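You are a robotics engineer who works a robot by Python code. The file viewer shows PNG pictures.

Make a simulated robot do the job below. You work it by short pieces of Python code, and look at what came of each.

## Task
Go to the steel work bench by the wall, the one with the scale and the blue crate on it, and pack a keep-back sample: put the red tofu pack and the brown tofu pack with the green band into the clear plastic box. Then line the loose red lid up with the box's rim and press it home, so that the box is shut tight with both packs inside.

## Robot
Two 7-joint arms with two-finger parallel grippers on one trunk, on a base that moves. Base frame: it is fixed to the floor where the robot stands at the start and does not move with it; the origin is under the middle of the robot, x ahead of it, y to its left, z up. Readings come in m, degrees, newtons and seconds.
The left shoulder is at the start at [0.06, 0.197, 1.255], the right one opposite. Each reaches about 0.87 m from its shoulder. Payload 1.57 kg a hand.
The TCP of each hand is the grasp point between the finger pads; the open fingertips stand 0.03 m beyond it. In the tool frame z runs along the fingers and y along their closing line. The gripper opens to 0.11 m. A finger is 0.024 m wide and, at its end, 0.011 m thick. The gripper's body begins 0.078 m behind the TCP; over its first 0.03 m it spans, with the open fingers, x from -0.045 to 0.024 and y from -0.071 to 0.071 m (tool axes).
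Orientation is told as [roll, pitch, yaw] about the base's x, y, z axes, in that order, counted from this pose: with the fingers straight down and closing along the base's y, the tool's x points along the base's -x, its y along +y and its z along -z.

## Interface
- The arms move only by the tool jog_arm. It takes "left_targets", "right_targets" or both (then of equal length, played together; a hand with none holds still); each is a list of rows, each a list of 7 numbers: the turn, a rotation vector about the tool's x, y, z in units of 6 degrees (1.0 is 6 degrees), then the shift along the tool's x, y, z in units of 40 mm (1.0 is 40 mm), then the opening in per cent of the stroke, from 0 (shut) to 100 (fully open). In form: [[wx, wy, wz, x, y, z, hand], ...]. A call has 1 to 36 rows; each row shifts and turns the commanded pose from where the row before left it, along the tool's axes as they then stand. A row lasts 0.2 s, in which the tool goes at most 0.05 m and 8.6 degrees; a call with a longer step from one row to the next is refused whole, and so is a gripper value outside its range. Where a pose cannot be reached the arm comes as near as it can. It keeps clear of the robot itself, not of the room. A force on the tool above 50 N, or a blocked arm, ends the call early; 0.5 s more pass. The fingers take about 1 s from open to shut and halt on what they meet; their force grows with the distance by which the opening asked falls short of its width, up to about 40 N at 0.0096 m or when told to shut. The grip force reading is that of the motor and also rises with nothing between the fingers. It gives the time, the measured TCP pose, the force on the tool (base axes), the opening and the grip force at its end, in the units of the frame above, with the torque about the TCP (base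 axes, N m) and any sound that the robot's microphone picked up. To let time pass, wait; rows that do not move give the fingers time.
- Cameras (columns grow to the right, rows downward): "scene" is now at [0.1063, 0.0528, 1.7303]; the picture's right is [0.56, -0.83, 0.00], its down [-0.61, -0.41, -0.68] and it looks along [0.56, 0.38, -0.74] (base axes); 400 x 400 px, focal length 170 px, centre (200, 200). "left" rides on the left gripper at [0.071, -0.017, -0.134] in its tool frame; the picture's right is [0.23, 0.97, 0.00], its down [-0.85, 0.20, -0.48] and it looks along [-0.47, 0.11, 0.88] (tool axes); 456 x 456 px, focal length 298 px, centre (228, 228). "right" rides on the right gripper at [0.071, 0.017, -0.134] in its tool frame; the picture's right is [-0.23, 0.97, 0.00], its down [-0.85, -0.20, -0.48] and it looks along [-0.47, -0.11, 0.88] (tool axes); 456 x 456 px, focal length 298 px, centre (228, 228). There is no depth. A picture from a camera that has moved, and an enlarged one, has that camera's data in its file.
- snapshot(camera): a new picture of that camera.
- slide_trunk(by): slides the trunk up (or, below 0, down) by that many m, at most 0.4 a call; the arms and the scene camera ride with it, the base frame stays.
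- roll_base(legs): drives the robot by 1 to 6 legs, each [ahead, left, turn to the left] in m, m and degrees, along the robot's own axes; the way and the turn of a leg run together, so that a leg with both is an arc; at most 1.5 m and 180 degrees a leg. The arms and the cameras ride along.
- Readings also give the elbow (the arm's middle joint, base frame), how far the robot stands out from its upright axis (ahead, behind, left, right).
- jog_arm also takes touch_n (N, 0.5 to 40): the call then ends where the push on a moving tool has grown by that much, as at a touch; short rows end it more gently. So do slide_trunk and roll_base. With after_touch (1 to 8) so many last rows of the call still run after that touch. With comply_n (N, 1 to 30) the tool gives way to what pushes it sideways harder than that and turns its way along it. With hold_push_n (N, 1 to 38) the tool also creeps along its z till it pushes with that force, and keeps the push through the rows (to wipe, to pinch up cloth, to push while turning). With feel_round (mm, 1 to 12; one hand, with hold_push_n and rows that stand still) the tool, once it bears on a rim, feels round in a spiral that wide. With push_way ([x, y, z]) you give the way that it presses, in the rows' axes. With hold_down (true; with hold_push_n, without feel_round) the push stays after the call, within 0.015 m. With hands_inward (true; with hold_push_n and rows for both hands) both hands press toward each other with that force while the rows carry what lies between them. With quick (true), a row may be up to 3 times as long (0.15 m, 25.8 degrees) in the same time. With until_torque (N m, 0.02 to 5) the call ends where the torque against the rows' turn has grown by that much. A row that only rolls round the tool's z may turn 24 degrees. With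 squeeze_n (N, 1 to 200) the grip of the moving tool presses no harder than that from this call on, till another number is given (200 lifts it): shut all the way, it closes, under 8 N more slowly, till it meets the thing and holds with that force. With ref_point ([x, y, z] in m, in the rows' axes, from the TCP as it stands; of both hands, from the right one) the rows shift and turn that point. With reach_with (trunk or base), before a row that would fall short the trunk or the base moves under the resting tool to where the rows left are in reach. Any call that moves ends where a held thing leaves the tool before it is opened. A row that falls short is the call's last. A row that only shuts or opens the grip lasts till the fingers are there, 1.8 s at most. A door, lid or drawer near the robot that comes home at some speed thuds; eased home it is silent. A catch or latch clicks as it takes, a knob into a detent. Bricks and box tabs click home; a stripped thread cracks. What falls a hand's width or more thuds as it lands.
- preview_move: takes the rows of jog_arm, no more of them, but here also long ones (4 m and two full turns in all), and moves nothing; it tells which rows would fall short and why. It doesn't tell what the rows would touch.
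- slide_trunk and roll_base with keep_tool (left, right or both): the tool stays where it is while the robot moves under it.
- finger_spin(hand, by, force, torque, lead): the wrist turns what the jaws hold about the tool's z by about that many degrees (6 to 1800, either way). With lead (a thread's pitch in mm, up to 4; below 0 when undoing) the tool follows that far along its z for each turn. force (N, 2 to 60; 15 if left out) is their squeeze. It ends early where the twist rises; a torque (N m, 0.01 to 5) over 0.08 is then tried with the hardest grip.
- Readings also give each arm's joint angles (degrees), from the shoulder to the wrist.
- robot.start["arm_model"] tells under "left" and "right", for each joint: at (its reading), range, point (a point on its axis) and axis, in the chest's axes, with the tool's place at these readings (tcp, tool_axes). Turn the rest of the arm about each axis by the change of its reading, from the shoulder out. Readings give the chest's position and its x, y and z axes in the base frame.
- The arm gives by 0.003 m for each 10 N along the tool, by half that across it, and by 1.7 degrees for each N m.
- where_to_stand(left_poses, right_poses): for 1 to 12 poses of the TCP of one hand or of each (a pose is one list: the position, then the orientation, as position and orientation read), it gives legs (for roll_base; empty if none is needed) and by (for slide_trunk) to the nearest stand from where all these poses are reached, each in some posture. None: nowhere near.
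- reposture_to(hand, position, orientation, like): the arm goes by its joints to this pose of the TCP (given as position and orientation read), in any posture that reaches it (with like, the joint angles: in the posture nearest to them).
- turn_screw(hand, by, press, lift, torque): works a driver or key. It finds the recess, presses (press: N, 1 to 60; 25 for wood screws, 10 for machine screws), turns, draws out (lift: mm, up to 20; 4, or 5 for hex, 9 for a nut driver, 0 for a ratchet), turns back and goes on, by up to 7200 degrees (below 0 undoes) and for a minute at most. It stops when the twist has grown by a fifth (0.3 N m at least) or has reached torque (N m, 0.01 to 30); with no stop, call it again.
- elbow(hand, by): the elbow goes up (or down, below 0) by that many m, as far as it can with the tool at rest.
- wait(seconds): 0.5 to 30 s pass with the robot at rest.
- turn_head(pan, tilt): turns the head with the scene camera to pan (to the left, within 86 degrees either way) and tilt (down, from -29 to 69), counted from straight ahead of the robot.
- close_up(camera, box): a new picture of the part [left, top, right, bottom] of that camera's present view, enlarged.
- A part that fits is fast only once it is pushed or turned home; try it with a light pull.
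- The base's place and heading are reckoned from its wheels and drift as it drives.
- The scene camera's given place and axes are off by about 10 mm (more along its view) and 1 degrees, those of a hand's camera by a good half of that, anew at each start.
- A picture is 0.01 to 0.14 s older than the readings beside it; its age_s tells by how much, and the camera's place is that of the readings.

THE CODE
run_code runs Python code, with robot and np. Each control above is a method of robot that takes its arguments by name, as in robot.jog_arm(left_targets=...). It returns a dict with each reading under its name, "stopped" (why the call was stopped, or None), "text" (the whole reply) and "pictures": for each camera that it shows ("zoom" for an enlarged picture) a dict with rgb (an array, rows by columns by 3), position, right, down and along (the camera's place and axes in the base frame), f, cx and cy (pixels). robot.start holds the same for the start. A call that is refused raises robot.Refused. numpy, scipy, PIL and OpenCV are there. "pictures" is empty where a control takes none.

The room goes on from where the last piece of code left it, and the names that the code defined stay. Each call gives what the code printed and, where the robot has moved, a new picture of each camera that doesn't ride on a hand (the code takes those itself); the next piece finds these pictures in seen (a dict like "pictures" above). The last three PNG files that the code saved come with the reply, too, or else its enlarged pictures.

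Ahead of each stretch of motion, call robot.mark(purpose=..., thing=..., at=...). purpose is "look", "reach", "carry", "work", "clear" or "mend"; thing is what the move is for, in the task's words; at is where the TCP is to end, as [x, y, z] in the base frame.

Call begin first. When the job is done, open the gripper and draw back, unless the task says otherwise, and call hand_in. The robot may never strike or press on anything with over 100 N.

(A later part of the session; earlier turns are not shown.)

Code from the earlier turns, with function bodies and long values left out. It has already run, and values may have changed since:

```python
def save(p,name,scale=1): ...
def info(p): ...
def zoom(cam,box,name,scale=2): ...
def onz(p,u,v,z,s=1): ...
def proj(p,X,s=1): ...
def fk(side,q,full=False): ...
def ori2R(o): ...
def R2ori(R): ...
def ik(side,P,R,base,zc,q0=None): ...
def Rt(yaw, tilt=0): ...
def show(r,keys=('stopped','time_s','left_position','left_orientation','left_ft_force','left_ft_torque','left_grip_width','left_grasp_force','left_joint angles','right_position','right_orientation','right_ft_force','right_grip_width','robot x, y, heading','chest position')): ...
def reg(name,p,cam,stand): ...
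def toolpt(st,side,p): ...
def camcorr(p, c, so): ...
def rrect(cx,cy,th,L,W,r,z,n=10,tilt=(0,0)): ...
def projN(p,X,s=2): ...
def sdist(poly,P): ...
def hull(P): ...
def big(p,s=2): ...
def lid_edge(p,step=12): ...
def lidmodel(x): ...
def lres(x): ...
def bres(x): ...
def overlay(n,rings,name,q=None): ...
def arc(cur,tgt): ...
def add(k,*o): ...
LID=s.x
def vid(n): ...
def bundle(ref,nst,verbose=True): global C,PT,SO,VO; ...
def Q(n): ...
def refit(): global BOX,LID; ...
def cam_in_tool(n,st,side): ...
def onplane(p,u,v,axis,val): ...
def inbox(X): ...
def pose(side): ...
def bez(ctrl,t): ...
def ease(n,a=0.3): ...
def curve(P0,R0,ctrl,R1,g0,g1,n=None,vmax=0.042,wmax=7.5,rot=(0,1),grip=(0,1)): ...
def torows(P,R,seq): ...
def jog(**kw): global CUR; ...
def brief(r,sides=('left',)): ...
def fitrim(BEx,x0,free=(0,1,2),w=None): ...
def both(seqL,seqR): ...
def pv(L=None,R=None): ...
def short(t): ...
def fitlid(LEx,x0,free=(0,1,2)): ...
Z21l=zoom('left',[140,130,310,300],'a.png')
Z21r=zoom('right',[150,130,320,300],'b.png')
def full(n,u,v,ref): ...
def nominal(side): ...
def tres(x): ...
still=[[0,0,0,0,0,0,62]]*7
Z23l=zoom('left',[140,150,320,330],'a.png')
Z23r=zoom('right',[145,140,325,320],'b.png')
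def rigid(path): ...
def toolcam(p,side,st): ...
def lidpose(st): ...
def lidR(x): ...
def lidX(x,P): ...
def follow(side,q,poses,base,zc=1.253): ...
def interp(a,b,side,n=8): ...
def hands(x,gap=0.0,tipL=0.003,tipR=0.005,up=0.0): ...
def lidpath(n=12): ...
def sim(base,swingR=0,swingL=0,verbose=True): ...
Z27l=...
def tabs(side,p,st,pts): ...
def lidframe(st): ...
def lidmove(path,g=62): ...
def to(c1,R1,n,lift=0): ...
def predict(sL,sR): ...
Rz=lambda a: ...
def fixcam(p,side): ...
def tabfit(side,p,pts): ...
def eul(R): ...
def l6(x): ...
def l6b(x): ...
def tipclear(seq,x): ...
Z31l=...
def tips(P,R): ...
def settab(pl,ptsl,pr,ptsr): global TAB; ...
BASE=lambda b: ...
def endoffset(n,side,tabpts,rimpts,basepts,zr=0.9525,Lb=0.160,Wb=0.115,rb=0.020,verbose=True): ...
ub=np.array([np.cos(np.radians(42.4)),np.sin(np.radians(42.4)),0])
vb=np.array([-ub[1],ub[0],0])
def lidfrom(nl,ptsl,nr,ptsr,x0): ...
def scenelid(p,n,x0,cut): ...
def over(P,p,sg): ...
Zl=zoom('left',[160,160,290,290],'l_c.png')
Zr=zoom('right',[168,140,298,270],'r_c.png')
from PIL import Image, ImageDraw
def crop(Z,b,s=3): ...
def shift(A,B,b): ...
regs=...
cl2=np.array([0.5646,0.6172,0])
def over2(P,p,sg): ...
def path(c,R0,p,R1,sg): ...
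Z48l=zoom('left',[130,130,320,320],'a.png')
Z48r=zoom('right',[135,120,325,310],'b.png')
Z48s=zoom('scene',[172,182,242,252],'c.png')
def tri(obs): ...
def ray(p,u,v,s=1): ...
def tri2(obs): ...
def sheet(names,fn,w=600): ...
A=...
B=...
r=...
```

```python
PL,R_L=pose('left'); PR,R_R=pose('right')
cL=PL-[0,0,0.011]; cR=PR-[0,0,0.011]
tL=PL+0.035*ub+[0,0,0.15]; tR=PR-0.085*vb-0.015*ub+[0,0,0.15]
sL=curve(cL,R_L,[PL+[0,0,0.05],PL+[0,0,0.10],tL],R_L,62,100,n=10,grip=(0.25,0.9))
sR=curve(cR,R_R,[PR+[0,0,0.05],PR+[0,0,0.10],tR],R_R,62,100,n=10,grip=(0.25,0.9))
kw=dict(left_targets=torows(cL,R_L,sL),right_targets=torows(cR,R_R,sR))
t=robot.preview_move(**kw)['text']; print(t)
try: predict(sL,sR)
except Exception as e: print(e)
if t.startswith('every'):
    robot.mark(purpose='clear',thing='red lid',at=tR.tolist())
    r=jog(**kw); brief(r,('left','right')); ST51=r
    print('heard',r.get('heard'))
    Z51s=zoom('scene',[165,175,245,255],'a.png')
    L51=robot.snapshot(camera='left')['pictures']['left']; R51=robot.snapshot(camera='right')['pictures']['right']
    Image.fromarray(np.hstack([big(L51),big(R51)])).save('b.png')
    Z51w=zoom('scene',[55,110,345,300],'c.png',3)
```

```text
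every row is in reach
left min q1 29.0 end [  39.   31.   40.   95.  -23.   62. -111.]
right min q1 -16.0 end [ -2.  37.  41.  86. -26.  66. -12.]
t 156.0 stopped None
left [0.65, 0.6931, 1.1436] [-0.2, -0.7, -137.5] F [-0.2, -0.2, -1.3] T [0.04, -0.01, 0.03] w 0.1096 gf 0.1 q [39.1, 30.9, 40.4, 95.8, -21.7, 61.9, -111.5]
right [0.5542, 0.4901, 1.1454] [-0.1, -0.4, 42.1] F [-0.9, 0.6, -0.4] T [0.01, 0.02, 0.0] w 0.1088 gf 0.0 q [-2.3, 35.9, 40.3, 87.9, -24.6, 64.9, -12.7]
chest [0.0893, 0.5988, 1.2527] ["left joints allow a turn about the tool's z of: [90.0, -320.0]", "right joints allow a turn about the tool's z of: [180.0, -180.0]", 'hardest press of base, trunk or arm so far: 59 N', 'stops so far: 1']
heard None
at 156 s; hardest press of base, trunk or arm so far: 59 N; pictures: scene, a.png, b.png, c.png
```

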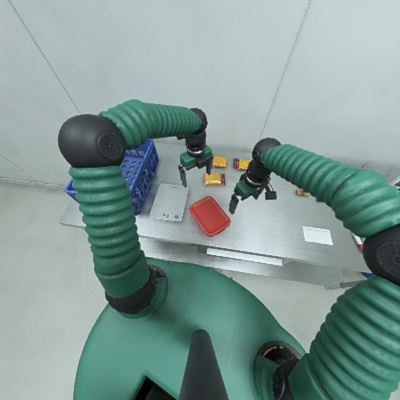

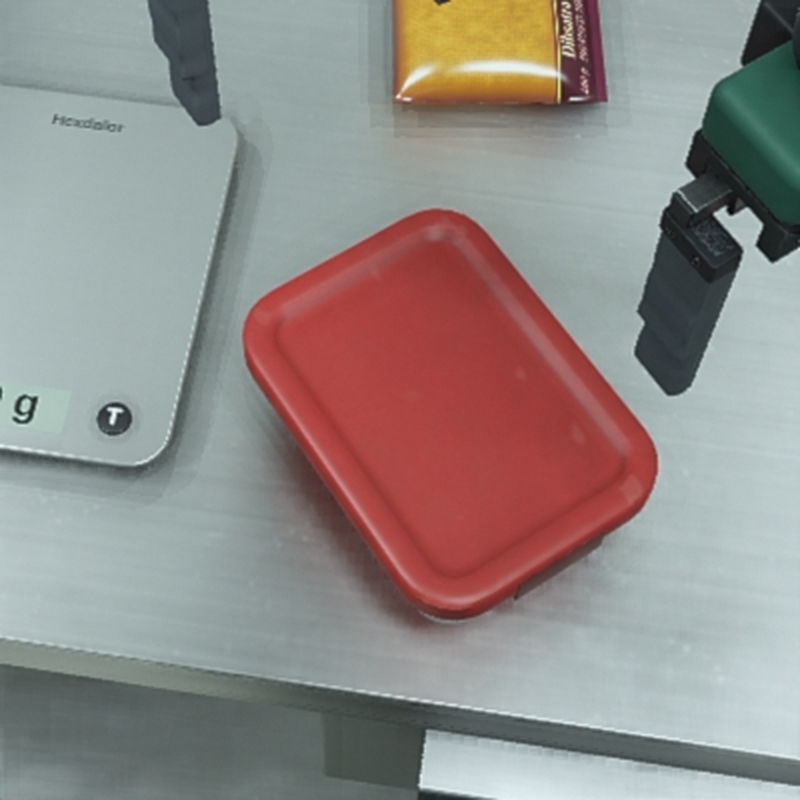

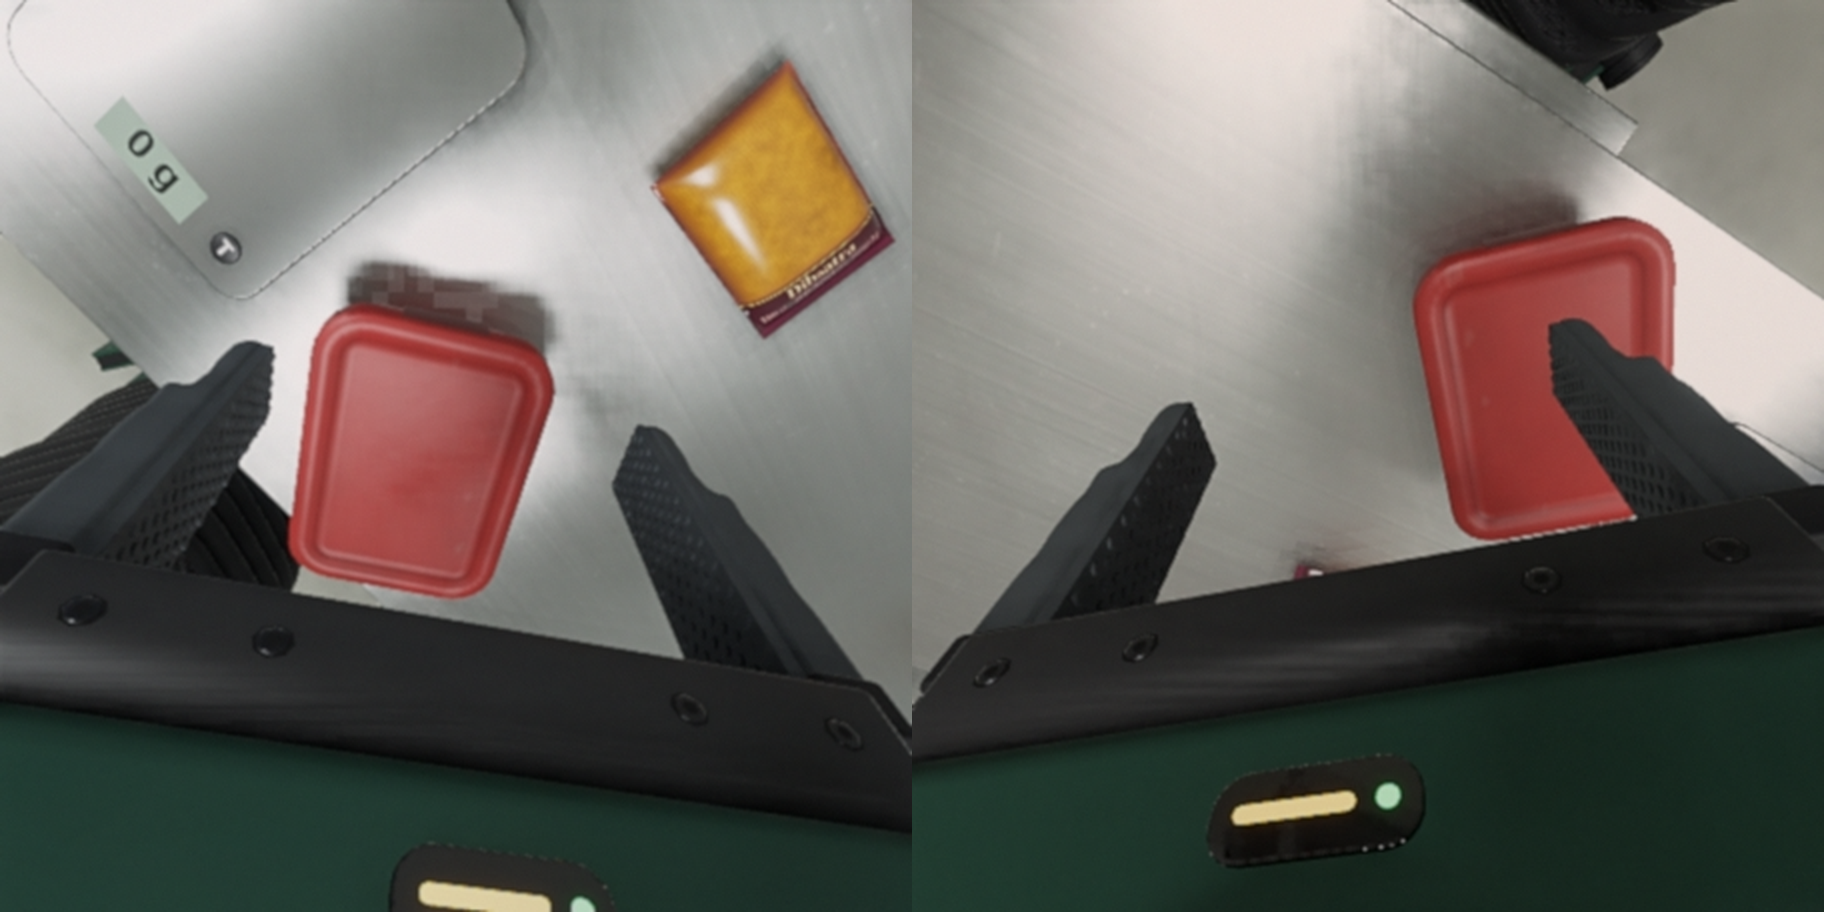

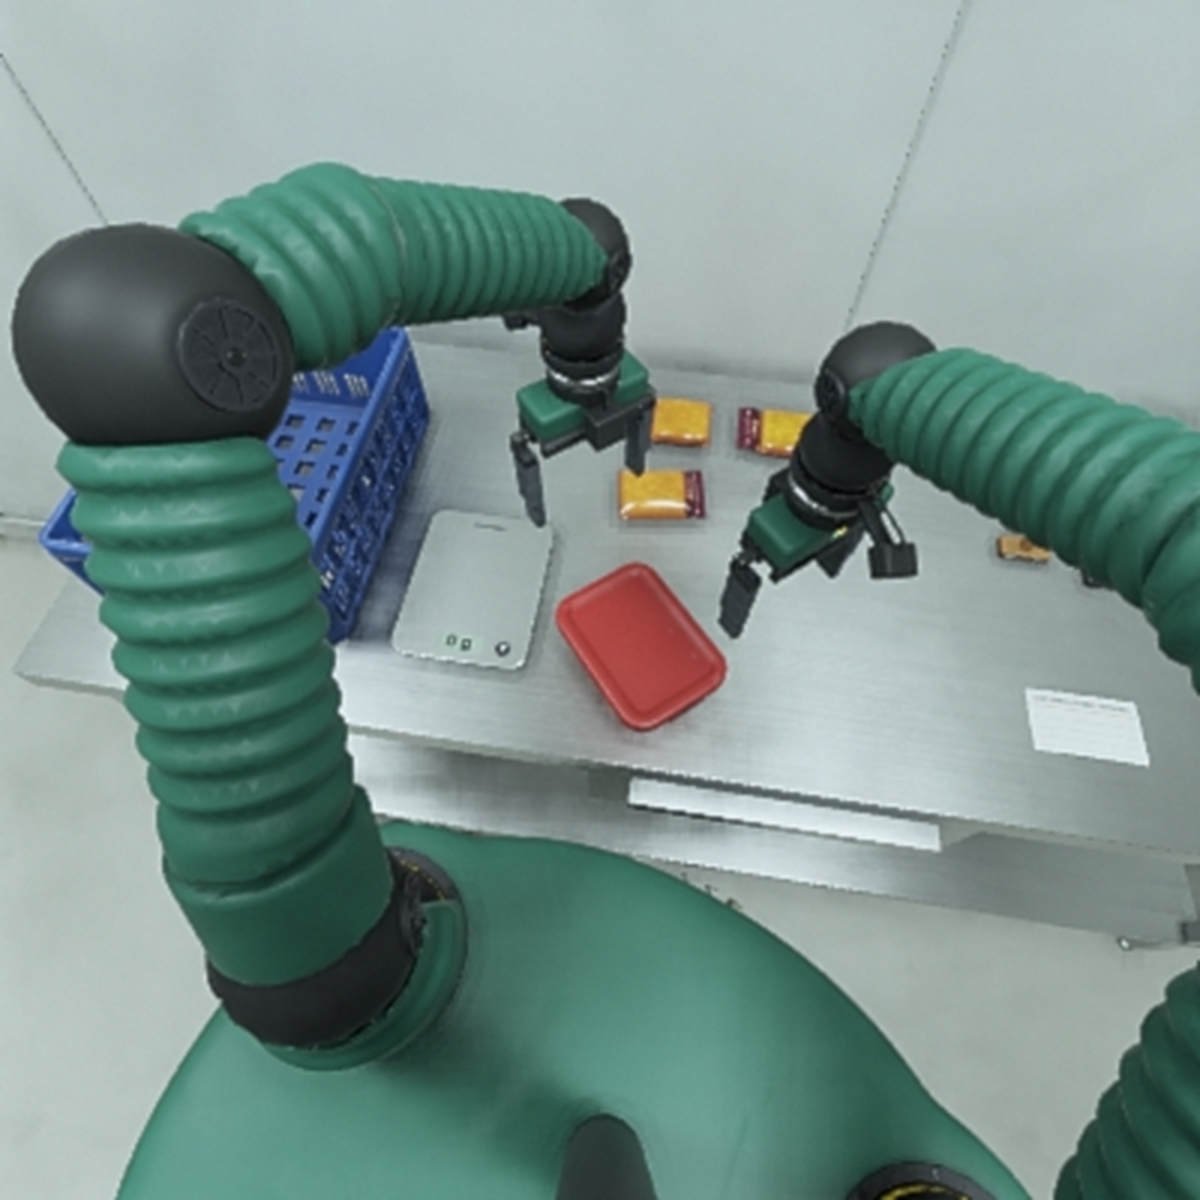

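```python
Z52s=zoom('scene',[172,182,242,252],'a.png')
print(Z48s['position'],Z52s['position'])
print({k:shift(Z48s,Z52s,b).tolist() for k,b in regs.items()})
```

```text
[0.196  0.6022 1.714 ] [0.1958 0.6018 1.7141]
{'scaleT': [-0.2, -0.12], 'lid far-left corner': [-0.23, -0.22], 'lid near corner': [-0.42, -0.0], 'box foot': [-0.92, 0.27]}
at 156 s; hardest press of base, trunk or arm so far: 59 N; pictures: a.png
```

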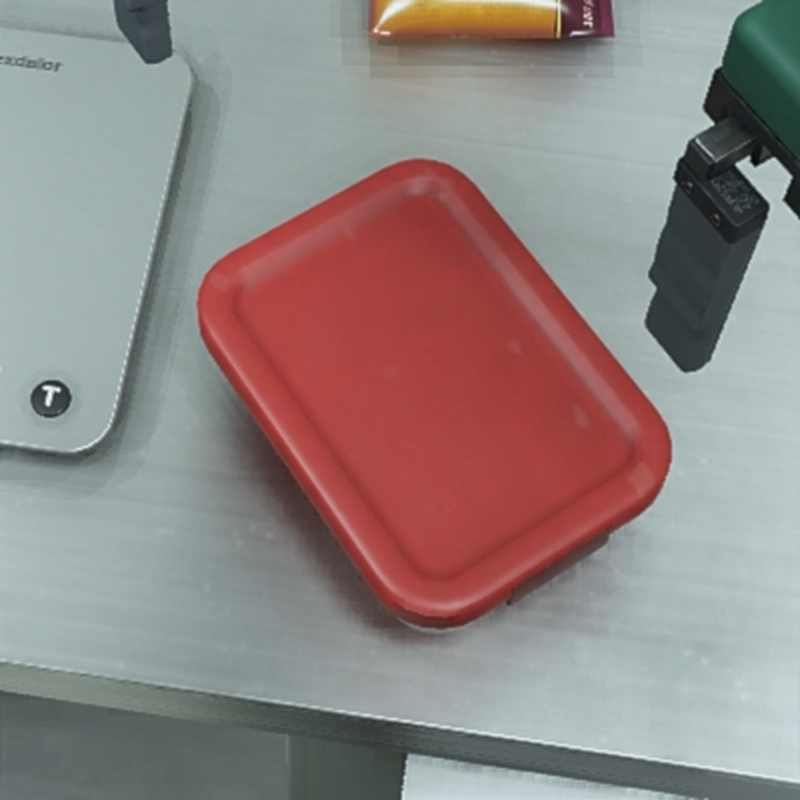

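Request:
hand_in()

```text
Handed in.
```

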